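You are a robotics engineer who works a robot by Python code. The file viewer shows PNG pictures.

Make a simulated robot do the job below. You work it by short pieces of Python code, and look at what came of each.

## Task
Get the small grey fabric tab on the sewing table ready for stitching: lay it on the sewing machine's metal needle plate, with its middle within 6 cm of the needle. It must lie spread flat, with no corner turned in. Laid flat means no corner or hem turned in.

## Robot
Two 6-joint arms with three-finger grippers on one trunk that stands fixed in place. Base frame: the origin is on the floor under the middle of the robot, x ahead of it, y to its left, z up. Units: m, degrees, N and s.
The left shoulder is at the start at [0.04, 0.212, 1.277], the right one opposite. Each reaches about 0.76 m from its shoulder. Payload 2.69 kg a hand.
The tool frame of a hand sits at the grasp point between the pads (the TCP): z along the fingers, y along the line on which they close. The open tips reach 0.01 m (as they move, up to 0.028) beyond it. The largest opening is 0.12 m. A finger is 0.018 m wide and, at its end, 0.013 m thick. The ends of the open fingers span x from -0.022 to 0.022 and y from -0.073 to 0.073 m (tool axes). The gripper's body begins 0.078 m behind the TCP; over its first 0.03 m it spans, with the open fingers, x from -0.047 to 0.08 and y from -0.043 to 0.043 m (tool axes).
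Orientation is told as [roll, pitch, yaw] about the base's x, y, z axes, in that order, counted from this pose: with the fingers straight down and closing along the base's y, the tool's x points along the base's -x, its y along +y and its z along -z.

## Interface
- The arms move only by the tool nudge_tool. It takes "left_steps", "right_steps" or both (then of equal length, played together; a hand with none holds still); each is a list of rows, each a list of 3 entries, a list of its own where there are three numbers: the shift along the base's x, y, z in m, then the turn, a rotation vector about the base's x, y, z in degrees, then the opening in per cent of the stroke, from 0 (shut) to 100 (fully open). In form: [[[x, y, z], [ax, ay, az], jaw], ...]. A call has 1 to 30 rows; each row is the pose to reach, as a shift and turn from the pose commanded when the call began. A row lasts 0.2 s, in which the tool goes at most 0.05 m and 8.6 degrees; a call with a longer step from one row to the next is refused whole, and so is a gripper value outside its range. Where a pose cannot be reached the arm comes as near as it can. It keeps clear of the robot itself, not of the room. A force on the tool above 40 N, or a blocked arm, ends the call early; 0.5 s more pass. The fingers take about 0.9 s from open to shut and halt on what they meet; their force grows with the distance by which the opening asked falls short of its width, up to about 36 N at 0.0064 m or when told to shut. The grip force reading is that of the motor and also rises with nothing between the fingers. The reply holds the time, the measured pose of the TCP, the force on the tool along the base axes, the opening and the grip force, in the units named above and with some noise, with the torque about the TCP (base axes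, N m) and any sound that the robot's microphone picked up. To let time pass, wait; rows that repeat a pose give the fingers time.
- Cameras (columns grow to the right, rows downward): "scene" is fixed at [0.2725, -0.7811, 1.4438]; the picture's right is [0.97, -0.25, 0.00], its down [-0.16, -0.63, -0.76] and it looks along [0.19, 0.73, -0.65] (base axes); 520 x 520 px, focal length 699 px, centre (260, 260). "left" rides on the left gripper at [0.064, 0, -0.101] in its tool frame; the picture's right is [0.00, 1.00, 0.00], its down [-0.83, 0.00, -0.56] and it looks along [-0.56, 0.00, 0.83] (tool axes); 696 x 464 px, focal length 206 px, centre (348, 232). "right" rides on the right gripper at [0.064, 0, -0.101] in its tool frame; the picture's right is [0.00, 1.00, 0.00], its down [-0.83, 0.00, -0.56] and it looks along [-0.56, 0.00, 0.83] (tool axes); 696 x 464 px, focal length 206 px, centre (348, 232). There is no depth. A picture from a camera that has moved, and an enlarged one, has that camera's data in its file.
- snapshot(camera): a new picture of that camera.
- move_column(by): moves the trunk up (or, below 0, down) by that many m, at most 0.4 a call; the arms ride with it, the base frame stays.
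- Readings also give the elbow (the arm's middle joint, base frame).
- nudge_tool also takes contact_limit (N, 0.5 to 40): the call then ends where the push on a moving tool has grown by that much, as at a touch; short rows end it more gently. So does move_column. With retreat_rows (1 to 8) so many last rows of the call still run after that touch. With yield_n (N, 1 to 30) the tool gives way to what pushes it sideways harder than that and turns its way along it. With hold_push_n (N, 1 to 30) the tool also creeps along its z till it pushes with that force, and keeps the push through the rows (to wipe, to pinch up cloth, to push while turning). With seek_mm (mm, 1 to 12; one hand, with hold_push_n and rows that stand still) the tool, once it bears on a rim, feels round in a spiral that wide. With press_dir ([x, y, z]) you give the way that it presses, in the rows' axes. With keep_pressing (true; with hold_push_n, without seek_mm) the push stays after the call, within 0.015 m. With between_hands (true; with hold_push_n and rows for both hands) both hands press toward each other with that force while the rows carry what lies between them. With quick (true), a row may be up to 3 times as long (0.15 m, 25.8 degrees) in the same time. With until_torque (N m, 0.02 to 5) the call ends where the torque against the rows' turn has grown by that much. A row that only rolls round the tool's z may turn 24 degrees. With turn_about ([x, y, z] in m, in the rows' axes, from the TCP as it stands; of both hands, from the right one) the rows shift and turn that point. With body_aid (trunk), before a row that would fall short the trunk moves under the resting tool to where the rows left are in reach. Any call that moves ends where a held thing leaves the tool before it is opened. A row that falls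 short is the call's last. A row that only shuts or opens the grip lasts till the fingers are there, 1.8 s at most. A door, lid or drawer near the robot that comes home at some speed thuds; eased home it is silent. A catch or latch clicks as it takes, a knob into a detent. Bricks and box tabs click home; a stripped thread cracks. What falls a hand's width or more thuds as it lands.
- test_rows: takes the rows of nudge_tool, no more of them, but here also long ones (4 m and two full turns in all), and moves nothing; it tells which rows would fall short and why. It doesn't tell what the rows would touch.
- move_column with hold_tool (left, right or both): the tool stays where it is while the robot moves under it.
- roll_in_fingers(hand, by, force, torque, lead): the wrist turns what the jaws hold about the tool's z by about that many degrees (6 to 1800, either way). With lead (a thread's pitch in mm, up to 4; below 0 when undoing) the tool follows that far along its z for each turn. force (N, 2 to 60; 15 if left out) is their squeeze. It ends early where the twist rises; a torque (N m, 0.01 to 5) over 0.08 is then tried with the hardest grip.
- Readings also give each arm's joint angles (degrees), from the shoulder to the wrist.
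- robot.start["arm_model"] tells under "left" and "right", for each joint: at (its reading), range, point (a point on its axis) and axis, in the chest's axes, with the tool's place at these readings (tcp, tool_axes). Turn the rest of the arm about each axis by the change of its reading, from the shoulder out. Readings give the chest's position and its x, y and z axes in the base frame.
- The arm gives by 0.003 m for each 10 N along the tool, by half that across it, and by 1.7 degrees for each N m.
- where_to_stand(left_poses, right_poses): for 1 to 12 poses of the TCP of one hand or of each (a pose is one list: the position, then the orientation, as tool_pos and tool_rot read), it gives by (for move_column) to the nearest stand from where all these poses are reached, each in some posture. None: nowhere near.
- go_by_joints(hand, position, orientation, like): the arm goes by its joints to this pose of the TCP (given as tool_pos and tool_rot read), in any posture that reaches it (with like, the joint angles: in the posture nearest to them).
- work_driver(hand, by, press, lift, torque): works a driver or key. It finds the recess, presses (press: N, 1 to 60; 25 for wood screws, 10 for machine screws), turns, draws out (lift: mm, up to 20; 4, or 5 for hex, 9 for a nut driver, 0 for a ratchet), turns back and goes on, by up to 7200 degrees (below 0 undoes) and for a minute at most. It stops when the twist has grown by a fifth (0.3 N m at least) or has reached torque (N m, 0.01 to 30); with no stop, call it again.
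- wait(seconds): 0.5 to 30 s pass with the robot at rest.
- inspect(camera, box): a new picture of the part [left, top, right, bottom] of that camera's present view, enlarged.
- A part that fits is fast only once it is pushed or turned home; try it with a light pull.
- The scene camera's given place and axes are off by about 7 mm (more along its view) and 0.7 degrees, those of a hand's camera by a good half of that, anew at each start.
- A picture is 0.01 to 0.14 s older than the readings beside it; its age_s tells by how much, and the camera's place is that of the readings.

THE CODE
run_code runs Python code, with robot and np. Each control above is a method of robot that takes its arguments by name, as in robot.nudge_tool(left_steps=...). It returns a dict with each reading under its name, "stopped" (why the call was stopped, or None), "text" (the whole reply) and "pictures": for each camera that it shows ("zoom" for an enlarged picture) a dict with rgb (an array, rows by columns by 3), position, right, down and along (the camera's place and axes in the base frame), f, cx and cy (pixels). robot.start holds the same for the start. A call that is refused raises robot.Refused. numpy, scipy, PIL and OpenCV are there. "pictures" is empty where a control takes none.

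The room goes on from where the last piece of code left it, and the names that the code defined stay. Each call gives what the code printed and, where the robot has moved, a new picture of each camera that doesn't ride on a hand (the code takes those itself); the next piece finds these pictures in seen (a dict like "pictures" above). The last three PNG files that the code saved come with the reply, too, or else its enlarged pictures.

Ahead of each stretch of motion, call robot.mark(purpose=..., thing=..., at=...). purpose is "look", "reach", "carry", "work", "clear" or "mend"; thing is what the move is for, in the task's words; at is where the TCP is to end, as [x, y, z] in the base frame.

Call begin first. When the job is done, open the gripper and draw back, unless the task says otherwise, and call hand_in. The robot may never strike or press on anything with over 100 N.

Request:
begin()

```text
The code runs in /workdir/runs/start0.
time_s: 0.0
left_tool_pos: [0.5512, 0.2118, 0.9863]
left_tool_rot: [-0.1, 0.0, -0.2]
left_wrist_force: [-0.1, -1.0, -0.6]
left_torque: [0.0, -0.02, 0.02]
left_grip_width: 0.1201
left_gripper_force: 0.0
left_joint angles: [63.2, 0.0, 0.0, 42.4, 0.0, -105.7, 0.0]
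left_elbow: [0.3118, 0.2133, 1.1698]
right_tool_pos: [0.3238, -0.3545, 1.0651]
right_tool_rot: [0.1, 0.0, 0.0]
right_wrist_force: [-0.7, -0.1, -0.1]
right_torque: [-0.02, 0.0, 0.01]
right_grip_width: 0.1198
right_gripper_force: 0.1
right_joint angles: [-27.2, 133.9, 0.0, 120.2, 115.4, -45.1, 30.6]
right_elbow: [0.1597, -0.4225, 1.4462]
trunk travel left (down, up): [-0.404, 0.093]
chest position: [-0.0009, -0.0026, 1.2765]
chest axes: [[1.0, -0.0002, -0.0002], [0.0002, 1.0, 0.0001], [0.0002, -0.0001, 1.0]]
at 0 s; pictures: scene
```

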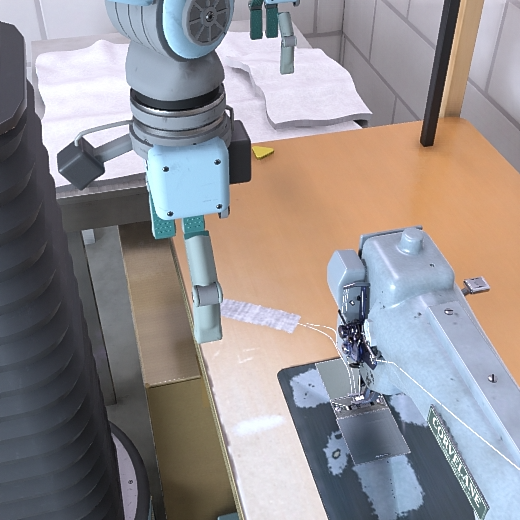

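```python
from PIL import Image
import json
print({k:v for k,v in robot.start.items() if k not in('pictures',)})
def save(p,name,scale=1):
    im=Image.fromarray(np.asarray(p['rgb']).astype('uint8'))
    if scale!=1: im=im.resize((int(im.width*scale),int(im.height*scale)),Image.LANCZOS)
    im.save(name)
def meta(p): return {k:v for k,v in p.items() if k!='rgb'}
S0=robot.start['pictures']['scene']; print(meta(S0))
R0=robot.snapshot(camera='right')['pictures']['right']; save(R0,'r0.png',1.5); print(meta(R0))
L0=robot.snapshot(camera='left')['pictures']['left']; save(L0,'l0.png',1.5); print(meta(L0))
Z0=robot.inspect(camera='scene',box=[190,250,430,490])['pictures']['zoom']; save(Z0,'z0.png'); print(meta(Z0), Z0['rgb'].shape)
```

```text
{'stopped': None, 'text': 'time_s: 0.0\nleft_tool_pos: [0.5512, 0.2118, 0.9863]\nleft_tool_rot: [-0.1, 0.0, -0.2]\nleft_wrist_force: [-0.1, -1.0, -0.6]\nleft_torque: [0.0, -0.02, 0.02]\nleft_grip_width: 0.1201\nleft_gripper_force: 0.0\nleft_joint angles: [63.2, 0.0, 0.0, 42.4, 0.0, -105.7, 0.0]\nleft_elbow: [0.3118, 0.2133, 1.1698]\nright_tool_pos: [0.3238, -0.3545, 1.0651]\nright_tool_rot: [0.1, 0.0, 0.0]\nright_wrist_force: [-0.7, -0.1, -0.1]\nright_torque: [-0.02, 0.0, 0.01]\nright_grip_width: 0.1198\nright_gripper_force: 0.1\nright_joint angles: [-27.2, 133.9, 0.0, 120.2, 115.4, -45.1, 30.6]\nright_elbow: [0.1597, -0.4225, 1.4462]\ntrunk travel left (down, up): [-0.404, 0.093]\nchest position: [-0.0009, -0.0026, 1.2765]\nchest axes: [[1.0, -0.0002, -0.0002], [0.0002, 1.0, 0.0001], [0.0002, -0.0001, 1.0]]', 'time_s': 0.0, 'left_tool_pos': [0.5512, 0.2118, 0.9863], 'left_tool_rot': [-0.1, 0.0, -0.2], 'left_wrist_force': [-0.1, -1.0, -0.6], 'left_torque': [0.0, -0.02, 0.02], 'left_grip_width': 0.1201, 'left_gripper_force': 0.0, 'left_joint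 angles': [63.2, 0.0, 0.0, 42.4, 0.0, -105.7, 0.0], 'left_elbow': [0.3118, 0.2133, 1.1698], 'right_tool_pos': [0.3238, -0.3545, 1.0651], 'right_tool_rot': [0.1, 0.0, 0.0], 'right_wrist_force': [-0.7, -0.1, -0.1], 'right_torque': [-0.02, 0.0, 0.01], 'right_grip_width': 0.1198, 'right_gripper_force': 0.1, 'right_joint angles': [-27.2, 133.9, 0.0, 120.2, 115.4, -45.1, 30.6], 'right_elbow': [0.1597, -0.4225, 1.4462], 'trunk travel left (down, up)': [-0.404, 0.093], 'chest position': [-0.0009, -0.0026, 1.2765], 'chest axes': [[1.0, -0.0002, -0.0002], [0.0002, 1.0, 0.0001], [0.0002, -0.0001, 1.0]], 'arm_model': {'left': {'at': [63.25, -0.01, 0.0, 42.41, -0.03, -105.66, -0.04], 'range': [[-66.0, 170.0], [-23.0, 147.0], [0.0, 0.0], [2.0, 144.0], [-164.0, 164.0], [-115.0, 115.0], [-172.0, 172.0]], 'point': [[0.0397, 0.1475, 0.0001], [0.0397, 0.2122, 0.0001], [0.1183, 0.2122, -0.0395], [0.314, 0.2121, -0.107], [0.3951, 0.2121, -0.1131], [0.5515, 0.2121, -0.0692], [0.5515, 0.2121, -0.1242]], 'axis': [[0.0, -1.0, 0.0001], [0.4499, 0.0001, 0.8931], [0.0, 0.0, 0.0], [-0.0001, -1.0, 0.0002], [-0.9628, 0.0001, -0.2702], [0.0, -1.0, -0.0004], [-0.0003, -0.0004, 1.0]], 'slides': [False, False, False, False, False, False, False], 'tcp': [0.5515, 0.2122, -0.2896], 'tool_axes': [[-1.0, 0.0007, -0.0003], [0.0007, 1.0, 0.0004], [0.0003, 0.0004, -1.0]]}, 'right': {'at': [-27.22, 133.91, 0.0, 120.17, 115.42, -45.13, 30.64], 'range': [[-66.0, 170.0], [-23.0, 147.0], [0.0, 0.0], [2.0, 144.0], [-164.0, 164.0], [-115.0, 115.0], [-172.0, 172.0]], 'point': [[0.0397, -0.1473, 0.0001], [0.0397, -0.2119, 0.0001], [0.0676, -0.2753, 0.0544], [0.1573, -0.4231, 0.1683], [0.2239, -0.4127, 0.1228], [0.3229, -0.3539, 0.0082], [0.3229, -0.3538, -0.0468]], 'axis': [[0.0, -1.0, 0.0001], [-0.8894, 0.0, 0.4572], [0.0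, 0.0, 0.0], [0.3293, 0.6936, 0.6407], [0.6096, 0.362, -0.7053], [0.5099, -0.8602, -0.0008], [-0.0002, 0.0008, -1.0]], 'slides': [False, False, False, False, False, False, False], 'tcp': [0.3229, -0.3537, -0.2122], 'tool_axes': [[-1.0, -0.0002, 0.0002], [-0.0002, 1.0, 0.0008], [-0.0002, 0.0008, -1.0]]}}}
{'position': array([ 0.2725, -0.7811,  1.4438]), 'right': array([ 0.9675, -0.2528,  0.    ]), 'down': array([-0.1644, -0.6292, -0.7596]), 'along': array([ 0.1921,  0.7349, -0.6504]), 'f': 698.9, 'cx': 260.0, 'cy': 260.0, 'age_s': 0.052}
{'position': array([ 0.2578, -0.354 ,  1.1651]), 'right': array([-0.0041,  1.    ,  0.0016]), 'down': array([0.8318, 0.0024, 0.5551]), 'along': array([ 0.5551,  0.0036, -0.8318]), 'f': 205.7, 'cx': 348.0, 'cy': 232.0, 'age_s': 0.051}
{'position': array([0.4872, 0.2115, 1.0873]), 'right': array([0.0052, 1.    , 0.0012]), 'down': array([ 0.8312, -0.005 ,  0.556 ]), 'along': array([ 0.556 , -0.002 , -0.8312]), 'f': 205.7, 'cx': 348.0, 'cy': 232.0, 'age_s': 0.03}
{'position': array([ 0.2725, -0.7811,  1.4438]), 'right': array([ 0.9675, -0.2528,  0.    ]), 'down': array([-0.1644, -0.6292, -0.7596]), 'along': array([ 0.1921,  0.7349, -0.6504]), 'f': 1514.2, 'cx': 151.7, 'cy': 21.7, 'age_s': 0.052} (520, 520, 3)
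at 0 s; pictures: r0.png, l0.png, z0.png
```

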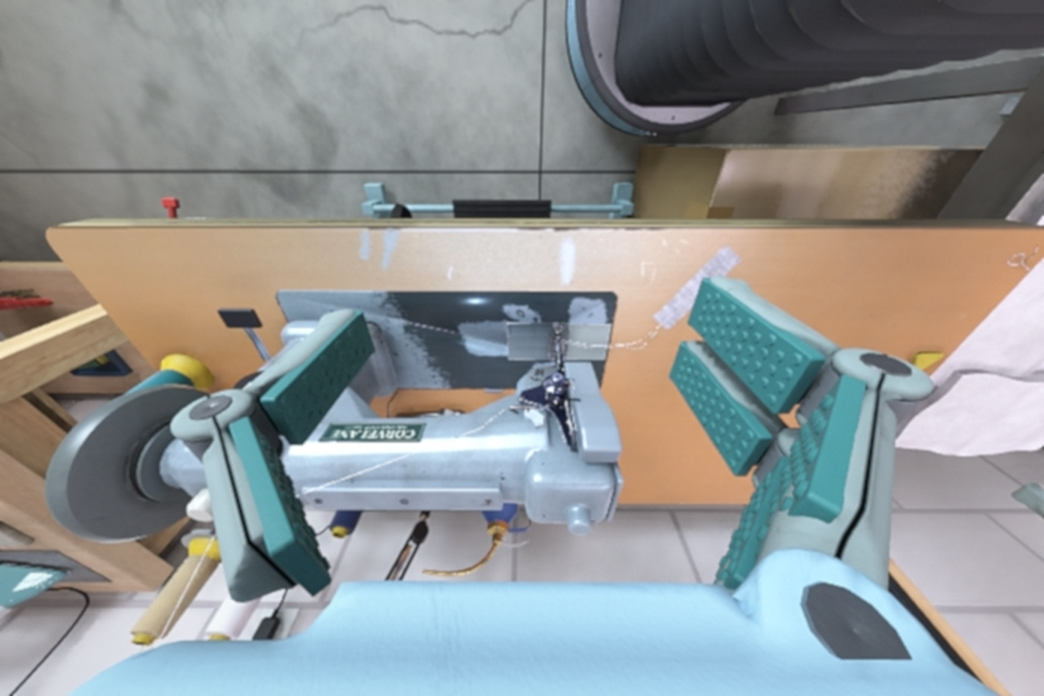

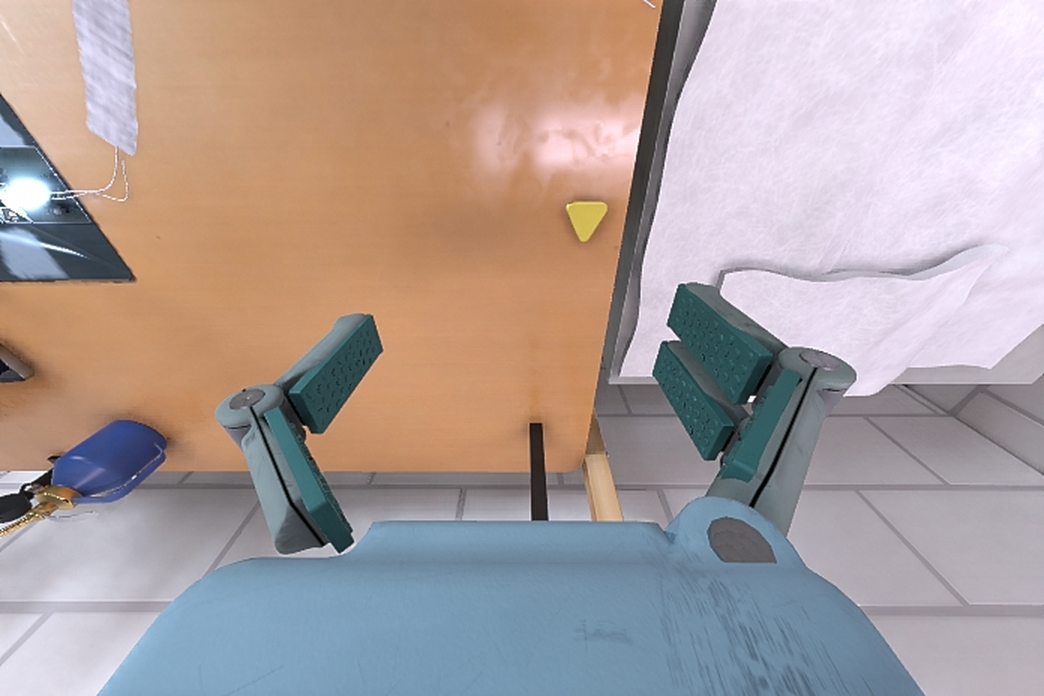

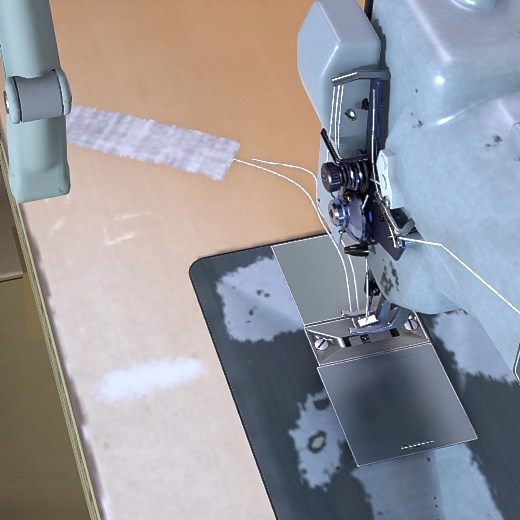

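```python
Z1=robot.inspect(camera='scene',box=[300,340,420,470])['pictures']['zoom']; save(Z1,'z1.png',2); print(meta(Z1), Z1['rgb'].shape)
Z2=robot.inspect(camera='right',box=[320,140,510,280])['pictures']['zoom']; save(Z2,'z2.png',1.6); print(meta(Z2), Z2['rgb'].shape)
Z3=robot.inspect(camera='scene',box=[205,260,335,370])['pictures']['zoom']; save(Z3,'z3.png',2); print(meta(Z3), Z3['rgb'].shape)
```

```text
{'position': array([ 0.2725, -0.7811,  1.4438]), 'right': array([ 0.9675, -0.2528,  0.    ]), 'down': array([-0.1644, -0.6292, -0.7596]), 'along': array([ 0.1921,  0.7349, -0.6504]), 'f': 2795.5, 'cx': -140.0, 'cy': -320.0, 'age_s': 0.052} (520, 520, 3)
{'position': array([ 0.2578, -0.354 ,  1.1651]), 'right': array([-0.0041,  1.    ,  0.0016]), 'down': array([0.8318, 0.0024, 0.5551]), 'along': array([ 0.5551,  0.0036, -0.8318]), 'f': 681.8, 'cx': 125.9, 'cy': 304.9, 'age_s': 0.051} (464, 696, 3)
{'position': array([ 0.2725, -0.7811,  1.4438]), 'right': array([ 0.9675, -0.2528,  0.    ]), 'down': array([-0.1644, -0.6292, -0.7596]), 'along': array([ 0.1921,  0.7349, -0.6504]), 'f': 2795.5, 'cx': 220.0, 'cy': 40.0, 'age_s': 0.052} (520, 520, 3)
at 0 s; pictures: z1.png, z2.png, z3.png
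```

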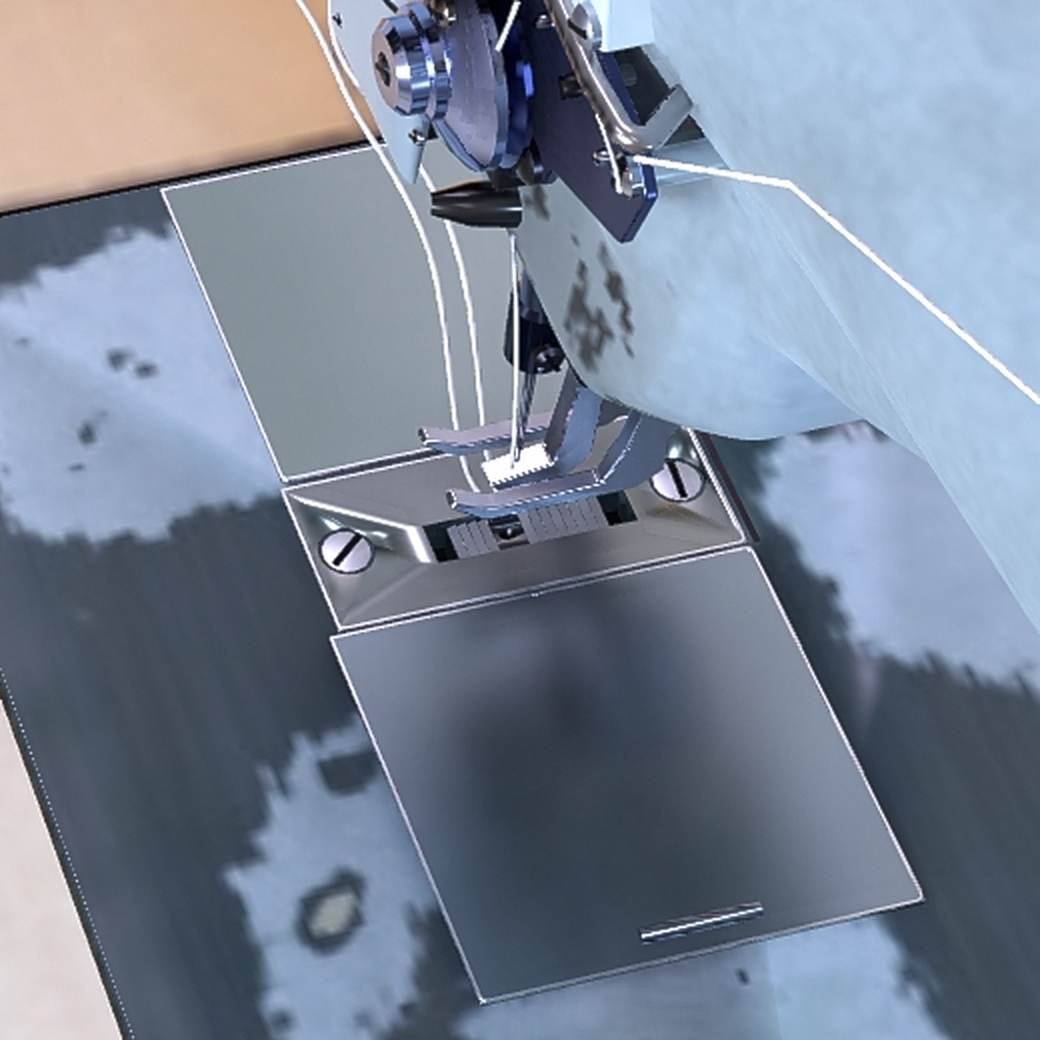

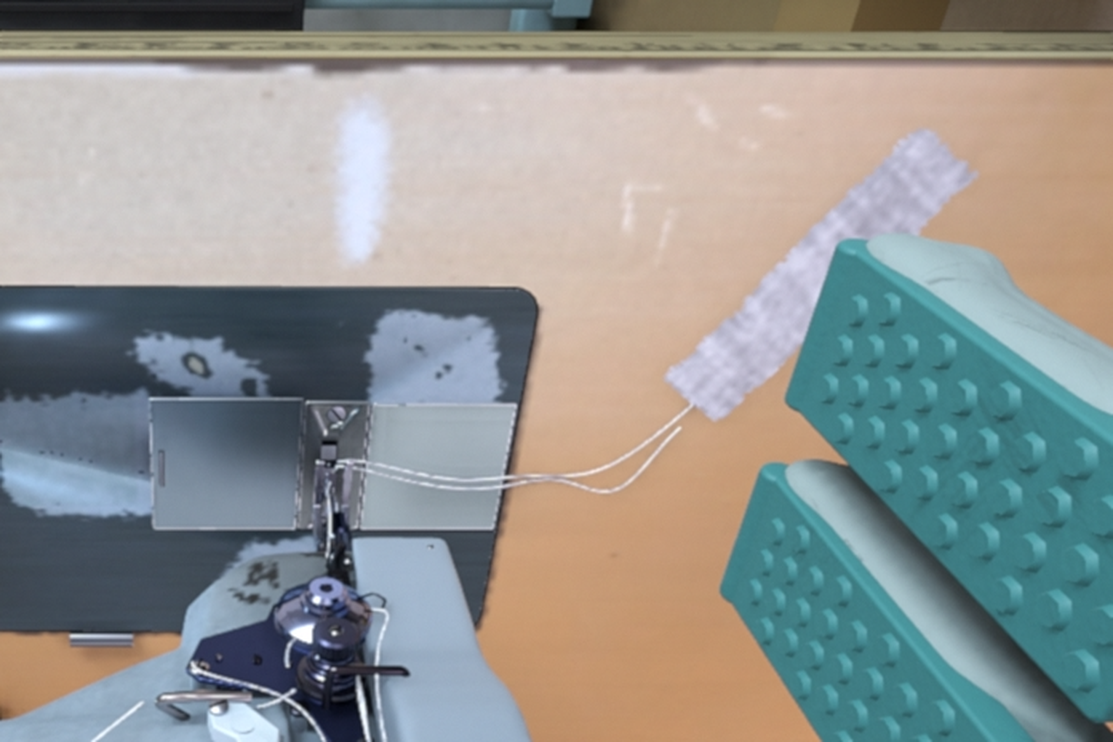

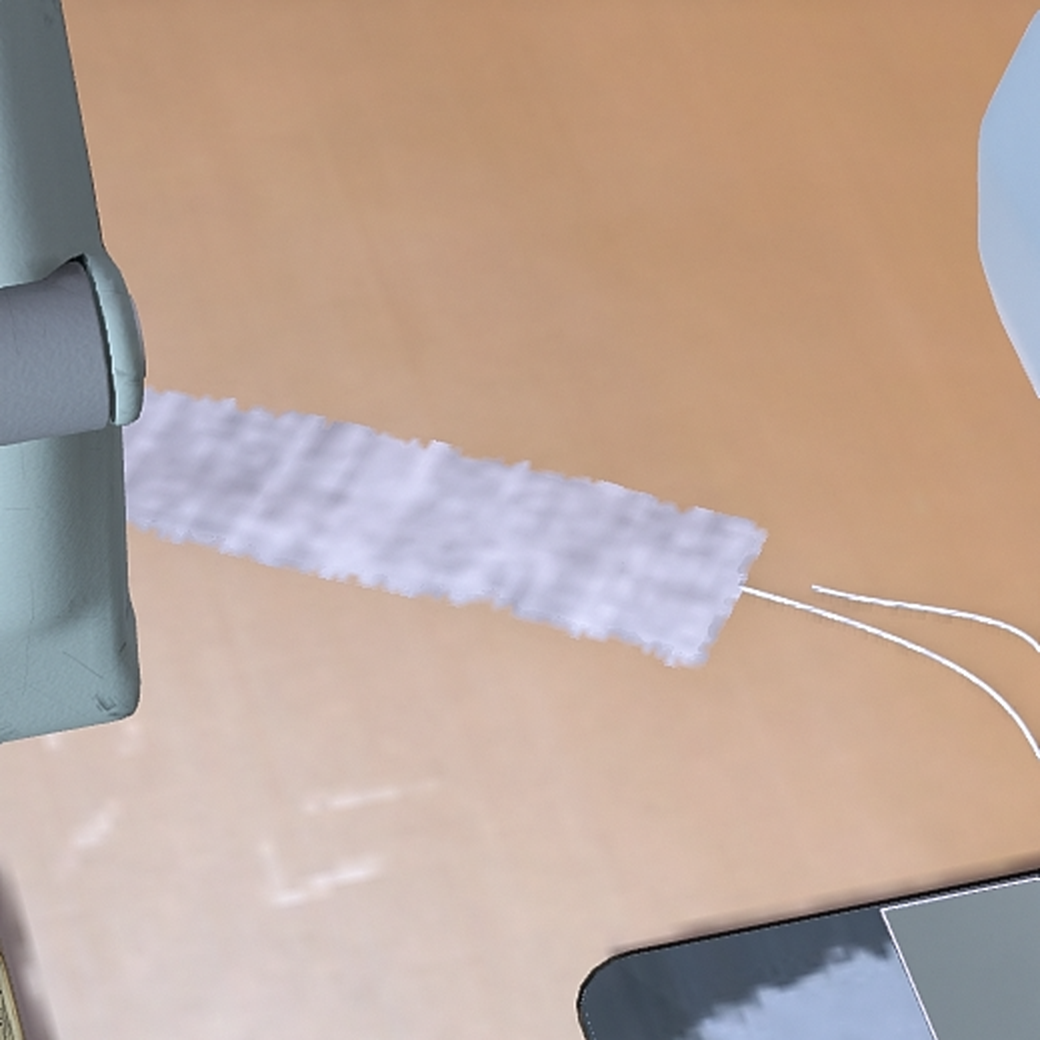

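```python
def ray(p,u,v,s=1):
    u=u/s; v=v/s
    d=np.array(p['along'])+np.array(p['right'])*(u-p['cx'])/p['f']+np.array(p['down'])*(v-p['cy'])/p['f']
    return np.array(p['position'],float),d/np.linalg.norm(d)
def tri(*rs):
    A=np.zeros((3,3));b=np.zeros(3)
    for o,d in rs:
        M=np.eye(3)-np.outer(d,d);A+=M;b+=M@o
    x=np.linalg.solve(A,b)
    return x.round(4),[round(float(np.linalg.norm(np.cross(x-o,d))),4) for o,d in rs]
def onz(r,z):
    o,d=r; return (o+d*(z-o[2])/d[2]).round(4)
def proj(p,X,s=1):
    d=np.array(X)-p['position']; z=d@p['along']
    return np.array([p['cx']+p['f']*(d@p['right'])/z,p['cy']+p['f']*(d@p['down'])/z])*s
for n,a,b in [('Rfo',(482,1002),(150,398)),('Rbo',(922,899),(154,528)),('Rfi',(331,637),(303,399)),('Rbi',(750,547),(297,528)),('Lfo',(161,190),(518,404)),('Lfi',(285,482),(373,404)),('screw',(346,551),(336,416))]:
    print(n,tri(ray(Z1,*a,2),ray(Z2,*b,1.6)))
print('tabA',tri(ray(Z3,767,531,2),ray(Z2,716,421,1.6),ray(L0,136,155,1.5)),tri(ray(Z2,716,421,1.6),ray(L0,136,155,1.5)))
print('tabB',tri(ray(Z3,701,667,2),ray(Z2,666,376,1.6),ray(L0,86,126,1.5)),tri(ray(Z2,666,376,1.6),ray(L0,86,126,1.5)))
Z4=robot.inspect(camera='left',box=[0,0,200,200])['pictures']['zoom']; save(Z4,'z4.png',2); print(meta(Z4), Z4['rgb'].shape)
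```

```text
Rfo (array([ 0.4888, -0.374 ,  0.7524]), [0.0019, 0.0019])
Rbo (array([ 0.5568, -0.3739,  0.7527]), [0.0011, 0.0011])
Rfi (array([ 0.4901, -0.3077,  0.7501]), [0.0017, 0.0017])
Rbi (array([ 0.5589, -0.3068,  0.749 ]), [0.0008, 0.0008])
Lfo (array([ 0.4953, -0.2118,  0.7436]), [0.0011, 0.0011])
Lfi (array([ 0.4938, -0.2766,  0.7475]), [0.0016, 0.0016])
screw (array([ 0.4981, -0.2929,  0.75  ]), [0.0012, 0.0012])
tabA (array([ 0.496 , -0.1341,  0.7592]), [0.004, 0.004, 0.0013]) (array([ 0.4939, -0.1325,  0.7614]), [0.0016, 0.0016])
tabB (array([ 0.4749, -0.1616,  0.7594]), [0.005, 0.0049, 0.0017]) (array([ 0.4724, -0.1595,  0.762 ]), [0.002, 0.002])
{'position': array([0.4872, 0.2115, 1.0873]), 'right': array([0.0052, 1.    , 0.0012]), 'down': array([ 0.8312, -0.005 ,  0.556 ]), 'along': array([ 0.556 , -0.002 , -0.8312]), 'f': 477.3, 'cx': 807.4, 'cy': 538.2, 'age_s': 0.03} (464, 696, 3)
at 0 s; pictures: z4.png
```

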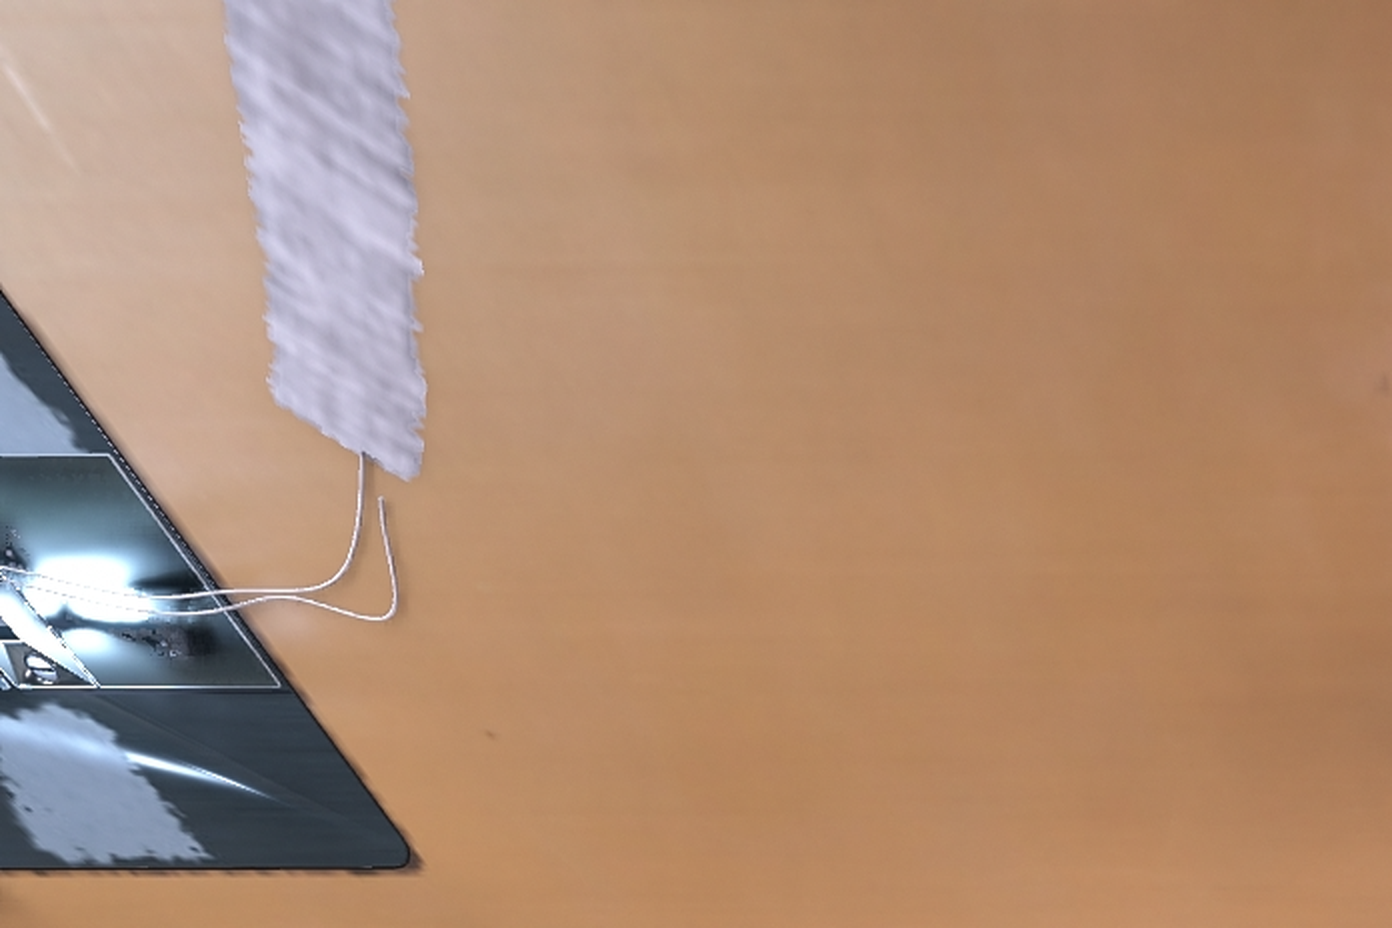

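```python
Z5=robot.inspect(camera='right',box=[325,200,430,300])['pictures']['zoom']; save(Z5,'z5.png',2); print(meta(Z5), Z5['rgb'].shape)
Z6=robot.inspect(camera='scene',box=[305,235,445,385])['pictures']['zoom']; save(Z6,'z6.png',2); print(meta(Z6), Z6['rgb'].shape)
Z7=robot.inspect(camera='scene',box=[260,340,346,426])['pictures']['zoom']; save(Z7,'z7.png',2); print(meta(Z7), Z7['rgb'].shape)
for q in [(716,421),(666,376),(925,127),(978,175)]: print(onz(ray(Z2,*q,1.6),0.76))
```

```text
{'position': array([ 0.2578, -0.354 ,  1.1651]), 'right': array([-0.0041,  1.    ,  0.0016]), 'down': array([0.8318, 0.0024, 0.5551]), 'along': array([ 0.5551,  0.0036, -0.8318]), 'f': 954.5, 'cx': 211.1, 'cy': 148.5, 'age_s': 0.051} (464, 696, 3)
{'position': array([ 0.2725, -0.7811,  1.4438]), 'right': array([ 0.9675, -0.2528,  0.    ]), 'down': array([-0.1644, -0.6292, -0.7596]), 'along': array([ 0.1921,  0.7349, -0.6504]), 'f': 2422.8, 'cx': -138.7, 'cy': 86.7, 'age_s': 0.052} (520, 520, 3)
{'position': array([ 0.2725, -0.7811,  1.4438]), 'right': array([ 0.9675, -0.2528,  0.    ]), 'down': array([-0.1644, -0.6292, -0.7596]), 'along': array([ 0.1921,  0.7349, -0.6504]), 'f': 4225.8, 'cx': 0.0, 'cy': -483.7, 'age_s': 0.052} (520, 520, 3)
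[ 0.493  -0.1315  0.76  ]
[ 0.4713 -0.1582  0.76  ]
[ 0.3685 -0.088   0.76  ]
[ 0.3862 -0.0615  0.76  ]
at 0 s; pictures: z5.png, z6.png, z7.png
```

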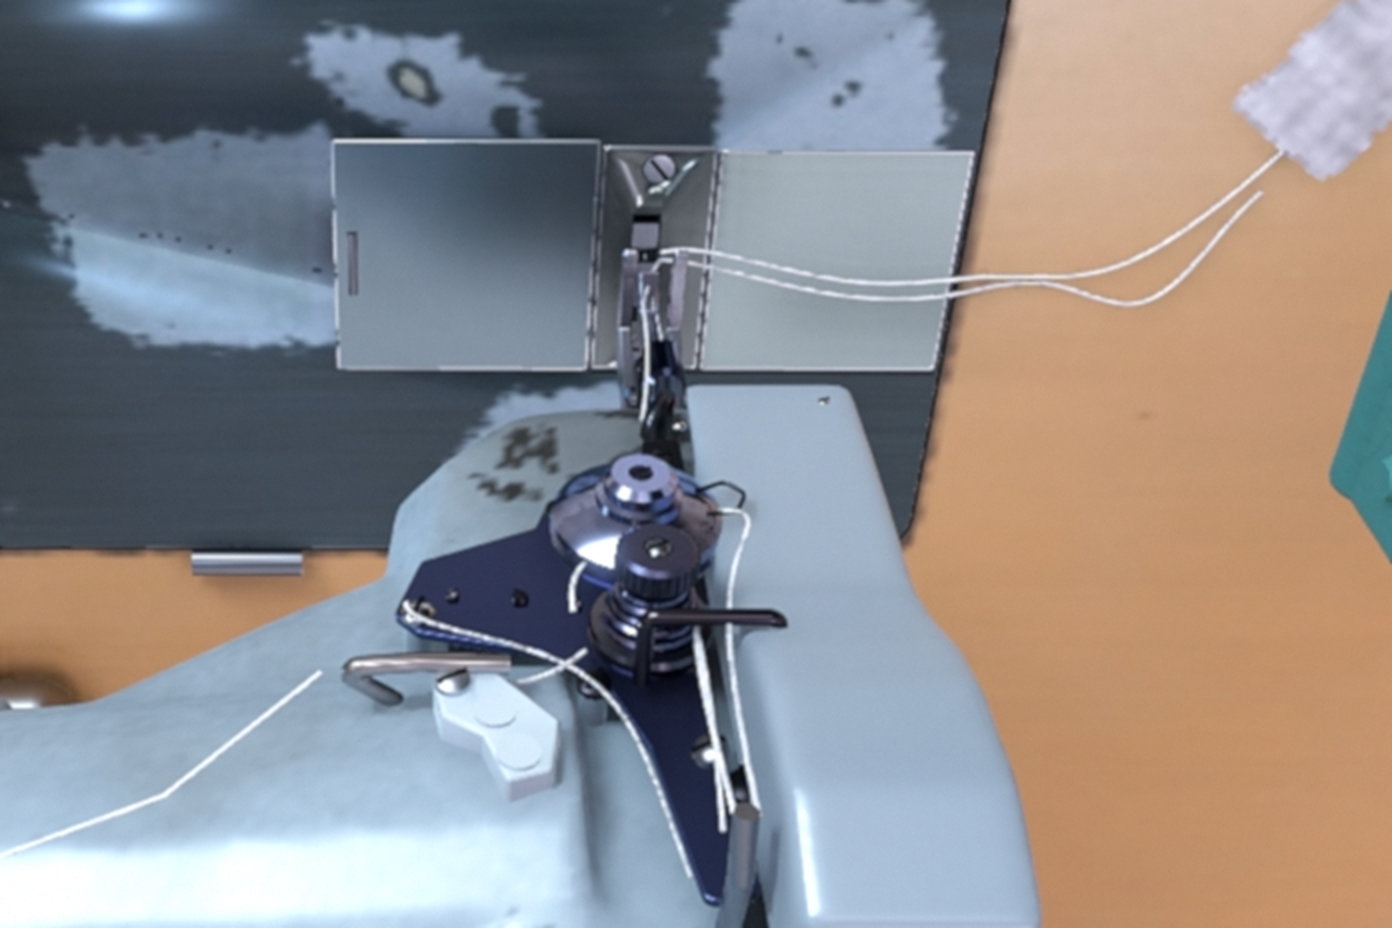

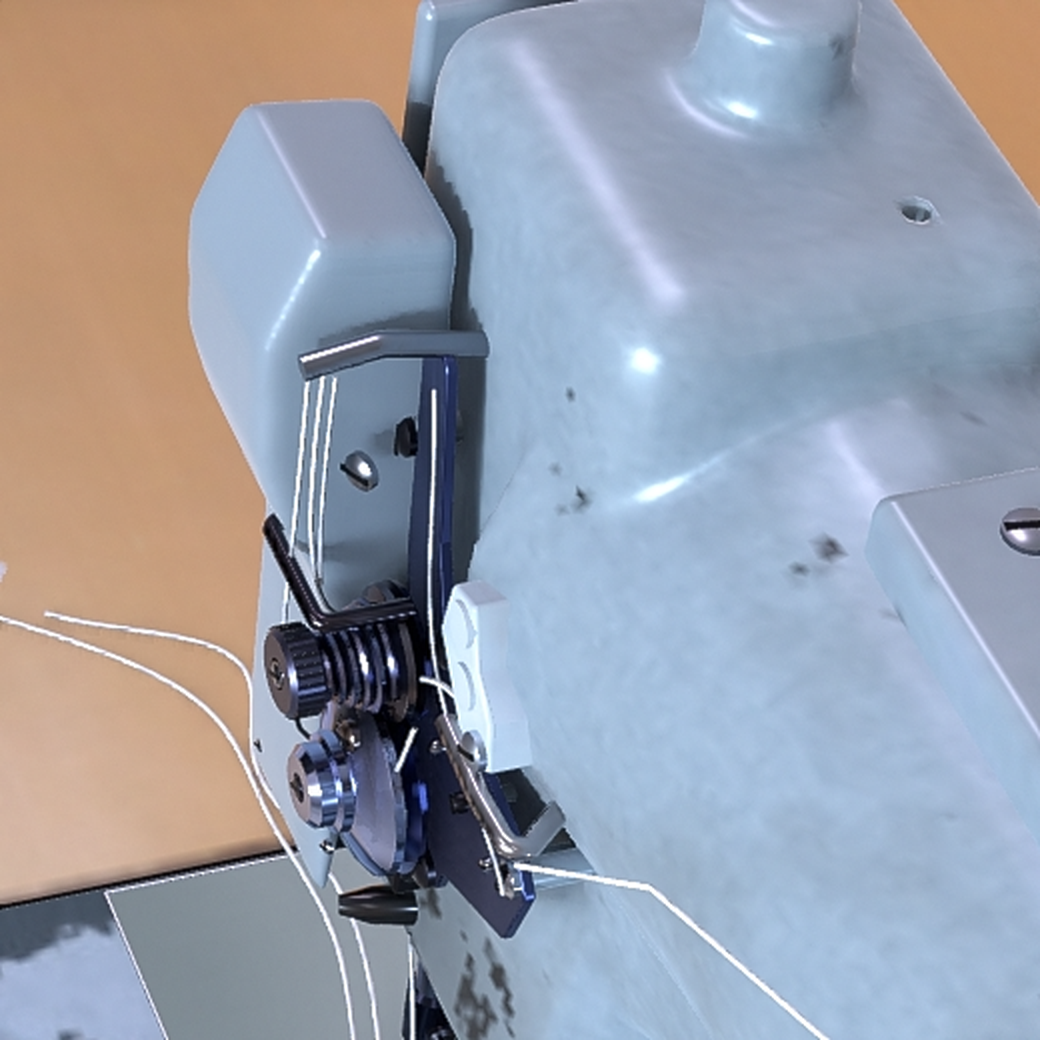

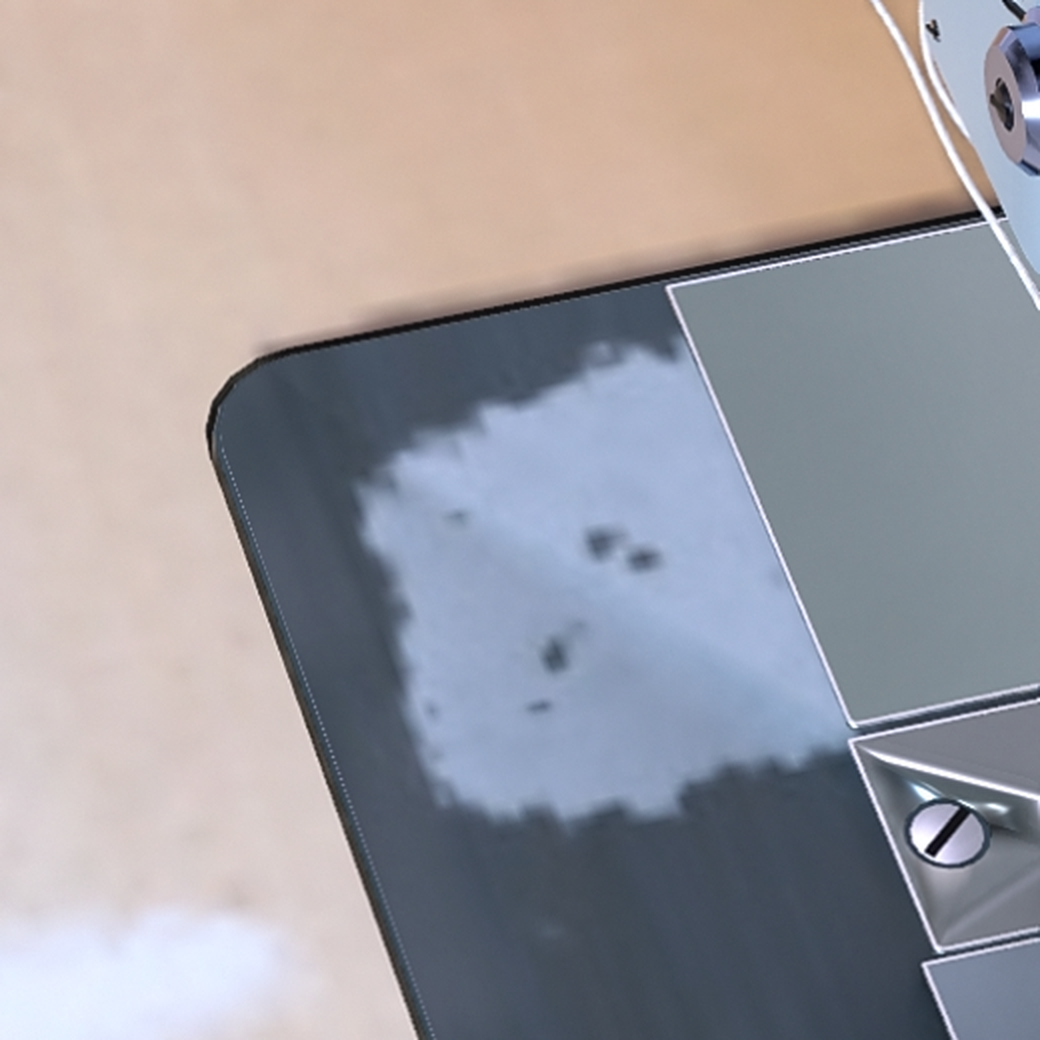

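```python
from scipy.optimize import least_squares
from scipy.spatial.transform import Rotation as Rot
def corr(p,c):
    B=np.array([p['right'],p['down'],p['along']]).T
    B2=B@Rot.from_rotvec(c[3:6]).as_matrix()
    q=dict(p); q['position']=np.array(p['position'])+B@c[:3]; q['right'],q['down'],q['along']=B2.T
    return q
OB={ # name: (plane, [(cam,pic,u,v,s)])
'Rfo':('bed',[('s',Z1,482,1002,2),('r',Z5,333,141,2)]),
'Rbo':('bed',[('s',Z1,922,899,2),('r',Z5,339,368,2)]),
'Rfi':('bed',[('s',Z1,331,637,2),('r',Z5,599,142,2)]),
'Rbi':('bed',[('s',Z1,750,547,2),('r',Z5,587,369,2)]),
'Lfo':('bed',[('s',Z1,161,190,2),('r',Z5,974,153,2),('l',Z4,109,455,2)]),
'Lbo':('bed',[('r',Z5,935,369,2),('l',Z4,280,686,2)]),
'Lfi':('bed',[('s',Z1,285,482,2),('r',Z5,720,152,2)]),
'screw':('bed',[('s',Z1,346,551,2),('r',Z5,659,169,2)]),
'spot':('bed',[('s',Z1,331,911,2),('r',Z5,410,80,2)]),
'dot':('bed',[('s',Z7,604,543,2),('r',Z5,853,91,2)]),
'thr':('tab',[('s',Z3,813,587,2),('r',Z5,1261,192,2),('l',Z4,381,497,2)]),
'thr2':('tab',[('s',Z3,741,589,2),('r',Z5,1282,153,2),('l',Z4,362,455,2)]),
'mark':('tab',[('r',Z5,1144,414,2),('l',Z4,490,735,2)]),
'tabA':('tab',[('s',Z3,767,531,2),('r',Z5,1323,182,2),('l',Z4,414,481,2)]),
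'knob1':(None,[('s',Z6,296,787,2),('r',Z5,640,472,2)]),
'knob2':(None,[('s',Z6,276,673,2),('r',Z5,656,548,2)]),
'guide':(None,[('s',Z6,303,366,2),('r',Z5,746,812,2)]),
'guide2':(None,[('s',Z6,271,519,2),('r',Z5,785,620,2)]),
'cscrew':(None,[('s',Z6,258,745,2),('r',Z5,824,400,2)]),
'toeR':(None,[('s',Z1,451,496,2),('r',Z5,629,252,2)]),
'toeL':(None,[('s',Z1,423,434,2),('r',Z5,680,254,2)]),
'hole':(None,[('s',Z1,510,532,2),('r',Z5,646,256,2)]),
'thrbend':(None,[('s',Z6,650,887,2),('r',Z5,165,795,2)]),
}
def BA(OB,zt=None):
    names=list(OB)
    X0=np.array([tri(*[ray(p,u,v,s) for c,p,u,v,s in OB[n][1]])[0] for n in names])
    def res(x):
        C={'s':x[:6],'r':x[6:12],'l':x[12:18]}; zb,ztab=x[18:20]; X=x[20:].reshape(-1,3); r=[]
        r+=list(C['s']/np.array([.004,.004,.007,.007,.007,.007]))
        for k in 'rl': r+=list(C[k]/np.array([.0025,.0025,.004,.004,.004,.004]))
        r.append((zb-ztab-0.001)/0.003)
        if zt is not None: r.append((ztab-zt)/0.001)
        for n,P in zip(names,X):
            pl,obs=OB[n]
            if pl: r.append((P[2]-(zb if pl=='bed' else ztab))/0.0005)
            for c,p,u,v,s in obs:
                r+=list((proj(corr(p,C[c]),P,s)-[u,v])/(1.0*s))
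        return np.array(r)
    sol=least_squares(res,np.r_[np.zeros(18),.76,.76,X0.ravel()],loss='soft_l1',x_scale=0.001)
    x=sol.x; print('cost',sol.cost,'z',x[18:20]); print(x[:18].reshape(3,6).round(4))
    return {'s':x[:6],'r':x[6:12],'l':x[12:18]},dict(zip(names,x[20:].reshape(-1,3).round(4))),x[18:20]
C,PT,zz=BA(OB)
for k,v in PT.items(): print(k,v)
TC=np.array([onz(ray(corr(Z2,C['r']),*q,1.6),zz[1]) for q in [(716,421),(666,376),(925,127),(978,175)]]);print(TC,TC.mean(0))
def ortho(p,z,x0=0.33,x1=0.60,y0=-0.42,y1=-0.02,res=0.0004):
    import cv2
    xs=np.arange(x1,x0,-res); ys=np.arange(y1,y0,-res)
    Y,X=np.meshgrid(ys,xs); D=np.stack([X,Y,np.full_like(X,z)],-1)-p['position']
    zc=D@p['along']; u=p['cx']+p['f']*(D@p['right'])/zc-.5; v=p['cy']+p['f']*(D@p['down'])/zc-.5
    im=cv2.remap(np.asarray(p['rgb']).astype('uint8'),u.astype('f4'),v.astype('f4'),cv2.INTER_CUBIC)
    for x in np.arange(np.ceil(x0*50)/50,x1,0.02):
        r=int((x1-x)/res); cv2.line(im,(0,r),(12,r),(255,0,0),1); cv2.putText(im,'%.2f'%x,(14,r+4),0,0.4,(255,0,0),1)
        for y in np.arange(np.ceil(y0*50)/50,y1,0.02): cv2.circle(im,(int((y1-y)/res),r),1,(255,0,0),-1)
    for y in np.arange(np.ceil(y0*50)/50,y1,0.02):
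        c=int((y1-y)/res); cv2.putText(im,'%.2f'%y,(c-18,12),0,0.4,(255,0,0),1)
    return im
Image.fromarray(ortho(corr(Z2,C['r']),zz[1])).save('o.png')
```

```text
cost 10.04866117138064 z [0.76120868 0.76137142]
[[-0.0026 -0.0001  0.0001  0.0015 -0.0021 -0.0002]
 [-0.0008  0.001   0.0065 -0.0008 -0.0015 -0.0004]
 [ 0.0005 -0.0003 -0.0027 -0.     -0.001  -0.0001]]
Rfo [ 0.4844 -0.3753  0.7611]
Rbo [ 0.5509 -0.3753  0.7612]
Rfi [ 0.4844 -0.3116  0.7613]
Rbi [ 0.5511 -0.3115  0.7611]
Lfo [ 0.4871 -0.2219  0.7611]
Lbo [ 0.5503 -0.2216  0.7614]
Lfi [ 0.4872 -0.2825  0.7613]
screw [ 0.4919 -0.297   0.7612]
spot [ 0.4686 -0.3564  0.7614]
dot [ 0.4702 -0.2532  0.7611]
thr [ 0.4979 -0.1506  0.7613]
thr2 [ 0.4867 -0.1481  0.7613]
mark [ 0.5657 -0.1641  0.761 ]
tabA [ 0.494  -0.1369  0.7623]
knob1 [ 0.4811 -0.3144  0.8899]
knob2 [ 0.4757 -0.3147  0.9167]
guide [ 0.4782 -0.307   0.9716]
guide2 [ 0.4813 -0.2942  0.9281]
cscrew [ 0.4921 -0.2733  0.8533]
toeR [ 0.504  -0.3049  0.7801]
toeL [ 0.504  -0.293   0.7802]
hole [ 0.518  -0.2981  0.7586]
thrbend [ 0.4974 -0.3949  0.9514]
[[ 0.4942 -0.1365  0.7614]
 [ 0.4729 -0.1628  0.7614]
 [ 0.3717 -0.0937  0.7614]
 [ 0.389  -0.0676  0.7614]] [ 0.43195 -0.11515  0.7614 ]
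at 0 s; pictures: o.png
```

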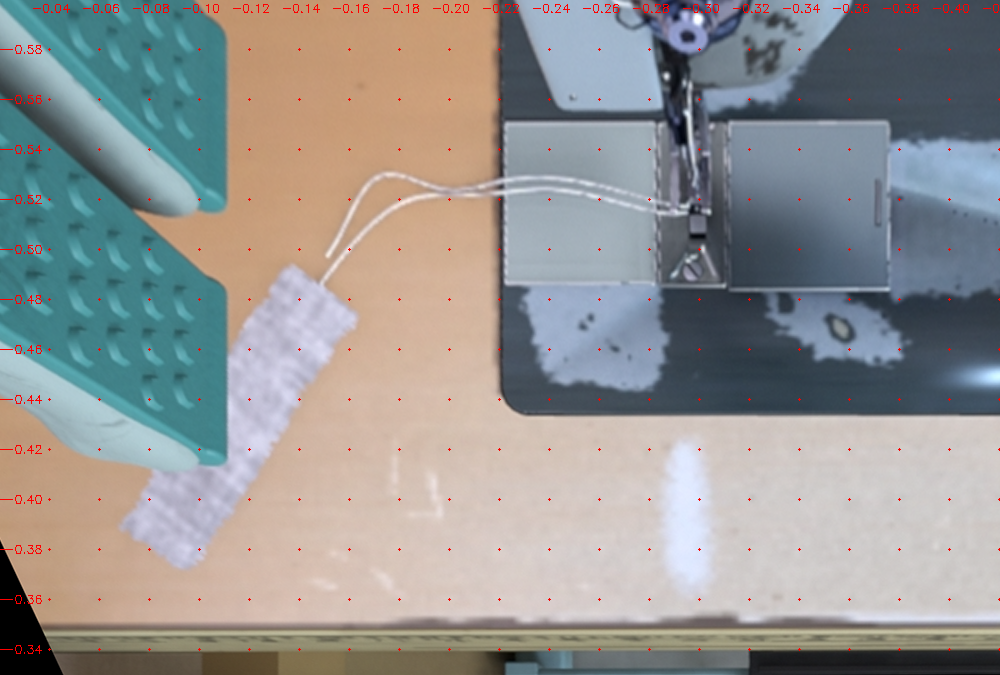

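```python
AM=robot.start['arm_model']['right']; CH=np.array(robot.start['chest position'])
def fk(q,chest=CH):
    R=np.eye(3);t=np.zeros(3);pts=[]
    for i in range(7):
        a=np.array(AM['axis'][i]);p=np.array(AM['point'][i]);pts.append(R@p+t+chest)
        if np.linalg.norm(a)<.5: continue
        Ri=Rot.from_rotvec(a/np.linalg.norm(a)*np.radians(q[i]-AM['at'][i])).as_matrix()
        t=t+R@(p-Ri@p);R=R@Ri
    return R@np.array(AM['tcp'])+t+chest,R@np.array(AM['tool_axes']).T,pts
R00=np.diag([-1.,1,-1])
def rpy2R(o): return Rot.from_euler('xyz',o,degrees=True).as_matrix()@R00
def R2rpy(R): return Rot.from_matrix(R@R00.T).as_euler('xyz',degrees=True)
IDX=[0,1,3,4,5,6]; LO=np.array(AM['range'])[IDX,0]; HI=np.array(AM['range'])[IDX,1]
def ik(P,R,q0,chest=CH):
    def f(x):
        q=np.zeros(7);q[IDX]=x;p,r,_=fk(q,chest)
        return np.r_[p-P,0.2*Rot.from_matrix(r@R.T).as_rotvec()]
    s=least_squares(f,np.clip(np.array(q0)[IDX],LO+.01,HI-.01),bounds=(LO,HI));q=np.zeros(7);q[IDX]=s.x
    return q,np.linalg.norm(s.fun)
def allik(P,R,chest=CH,n=30):
    rng=np.random.default_rng(0);out=[]
    for k in range(n):
        q0=np.zeros(7);q0[IDX]=rng.uniform(LO,HI);q,e=ik(P,R,q0,chest)
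        if e<1e-3 and not any(np.abs(q-o).max()<3 for o in out): out.append(q)
    return out
for pit in (35,45):
  for c,yaw in (([0.432,-0.115,0.762],56),([0.45,-0.2,0.762],20),([0.492,-0.297,0.762],0)):
    R=rpy2R([0,-pit,yaw]);P=np.array(c)-R@np.array([0.015,0,0.022])
    print(pit,yaw,P.round(3),R[:,2].round(2))
    for q in allik(P,R): print('   ',q.round(0),fk(q)[2][3].round(3))
Z8=robot.inspect(camera='left',box=[0,90,116,196])['pictures']['zoom']; save(Z8,'z8.png',2)
Z9=robot.inspect(camera='scene',box=[30,20,360,350])['pictures']['zoom']; save(Z9,'z9.png',2)
```

```text
35 56 [ 0.432 -0.115  0.789] [ 0.32  0.48 -0.82]
    [  11.    1.    0.   80. -149.   72.  119.] [ 0.122 -0.219  0.994]
    [ 11.   1.   0.  80.  31. -72. -61.] [ 0.122 -0.219  0.994]
35 20 [ 0.45  -0.2    0.789] [ 0.54  0.2  -0.82]
    [   5.    5.    0.   87. -162.   60.  156.] [ 0.091 -0.24   0.988]
    [  5.   5.   0.  87.  18. -60. -24.] [ 0.091 -0.24   0.988]
35 0 [ 0.492 -0.297  0.789] [ 0.57  0.   -0.82]
    [ 12.  13.   0.  75.  14. -53.  -4.] [ 0.128 -0.278  1.003]
45 56 [ 0.429 -0.119  0.788] [ 0.4   0.59 -0.71]
    [   8.    5.    0.   77. -133.   64.  111.] [ 0.106 -0.241  0.991]
    [  8.   5.   0.  77.  47. -64. -69.] [ 0.106 -0.241  0.991]
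45 20 [ 0.445 -0.202  0.788] [ 0.66  0.24 -0.71]
    [  -1.    7.    0.   88. -153.   45.  151.] [ 0.062 -0.25   0.985]
    [ -1.   7.   0.  88.  27. -45. -29.] [ 0.062 -0.25   0.985]
45 0 [ 0.487 -0.297  0.788] [ 0.71  0.   -0.71]
    [  6.  13.   0.  78.  16. -39.  -4.] [ 0.097 -0.28   0.995]
at 0 s; pictures: z8.png, z9.png
```

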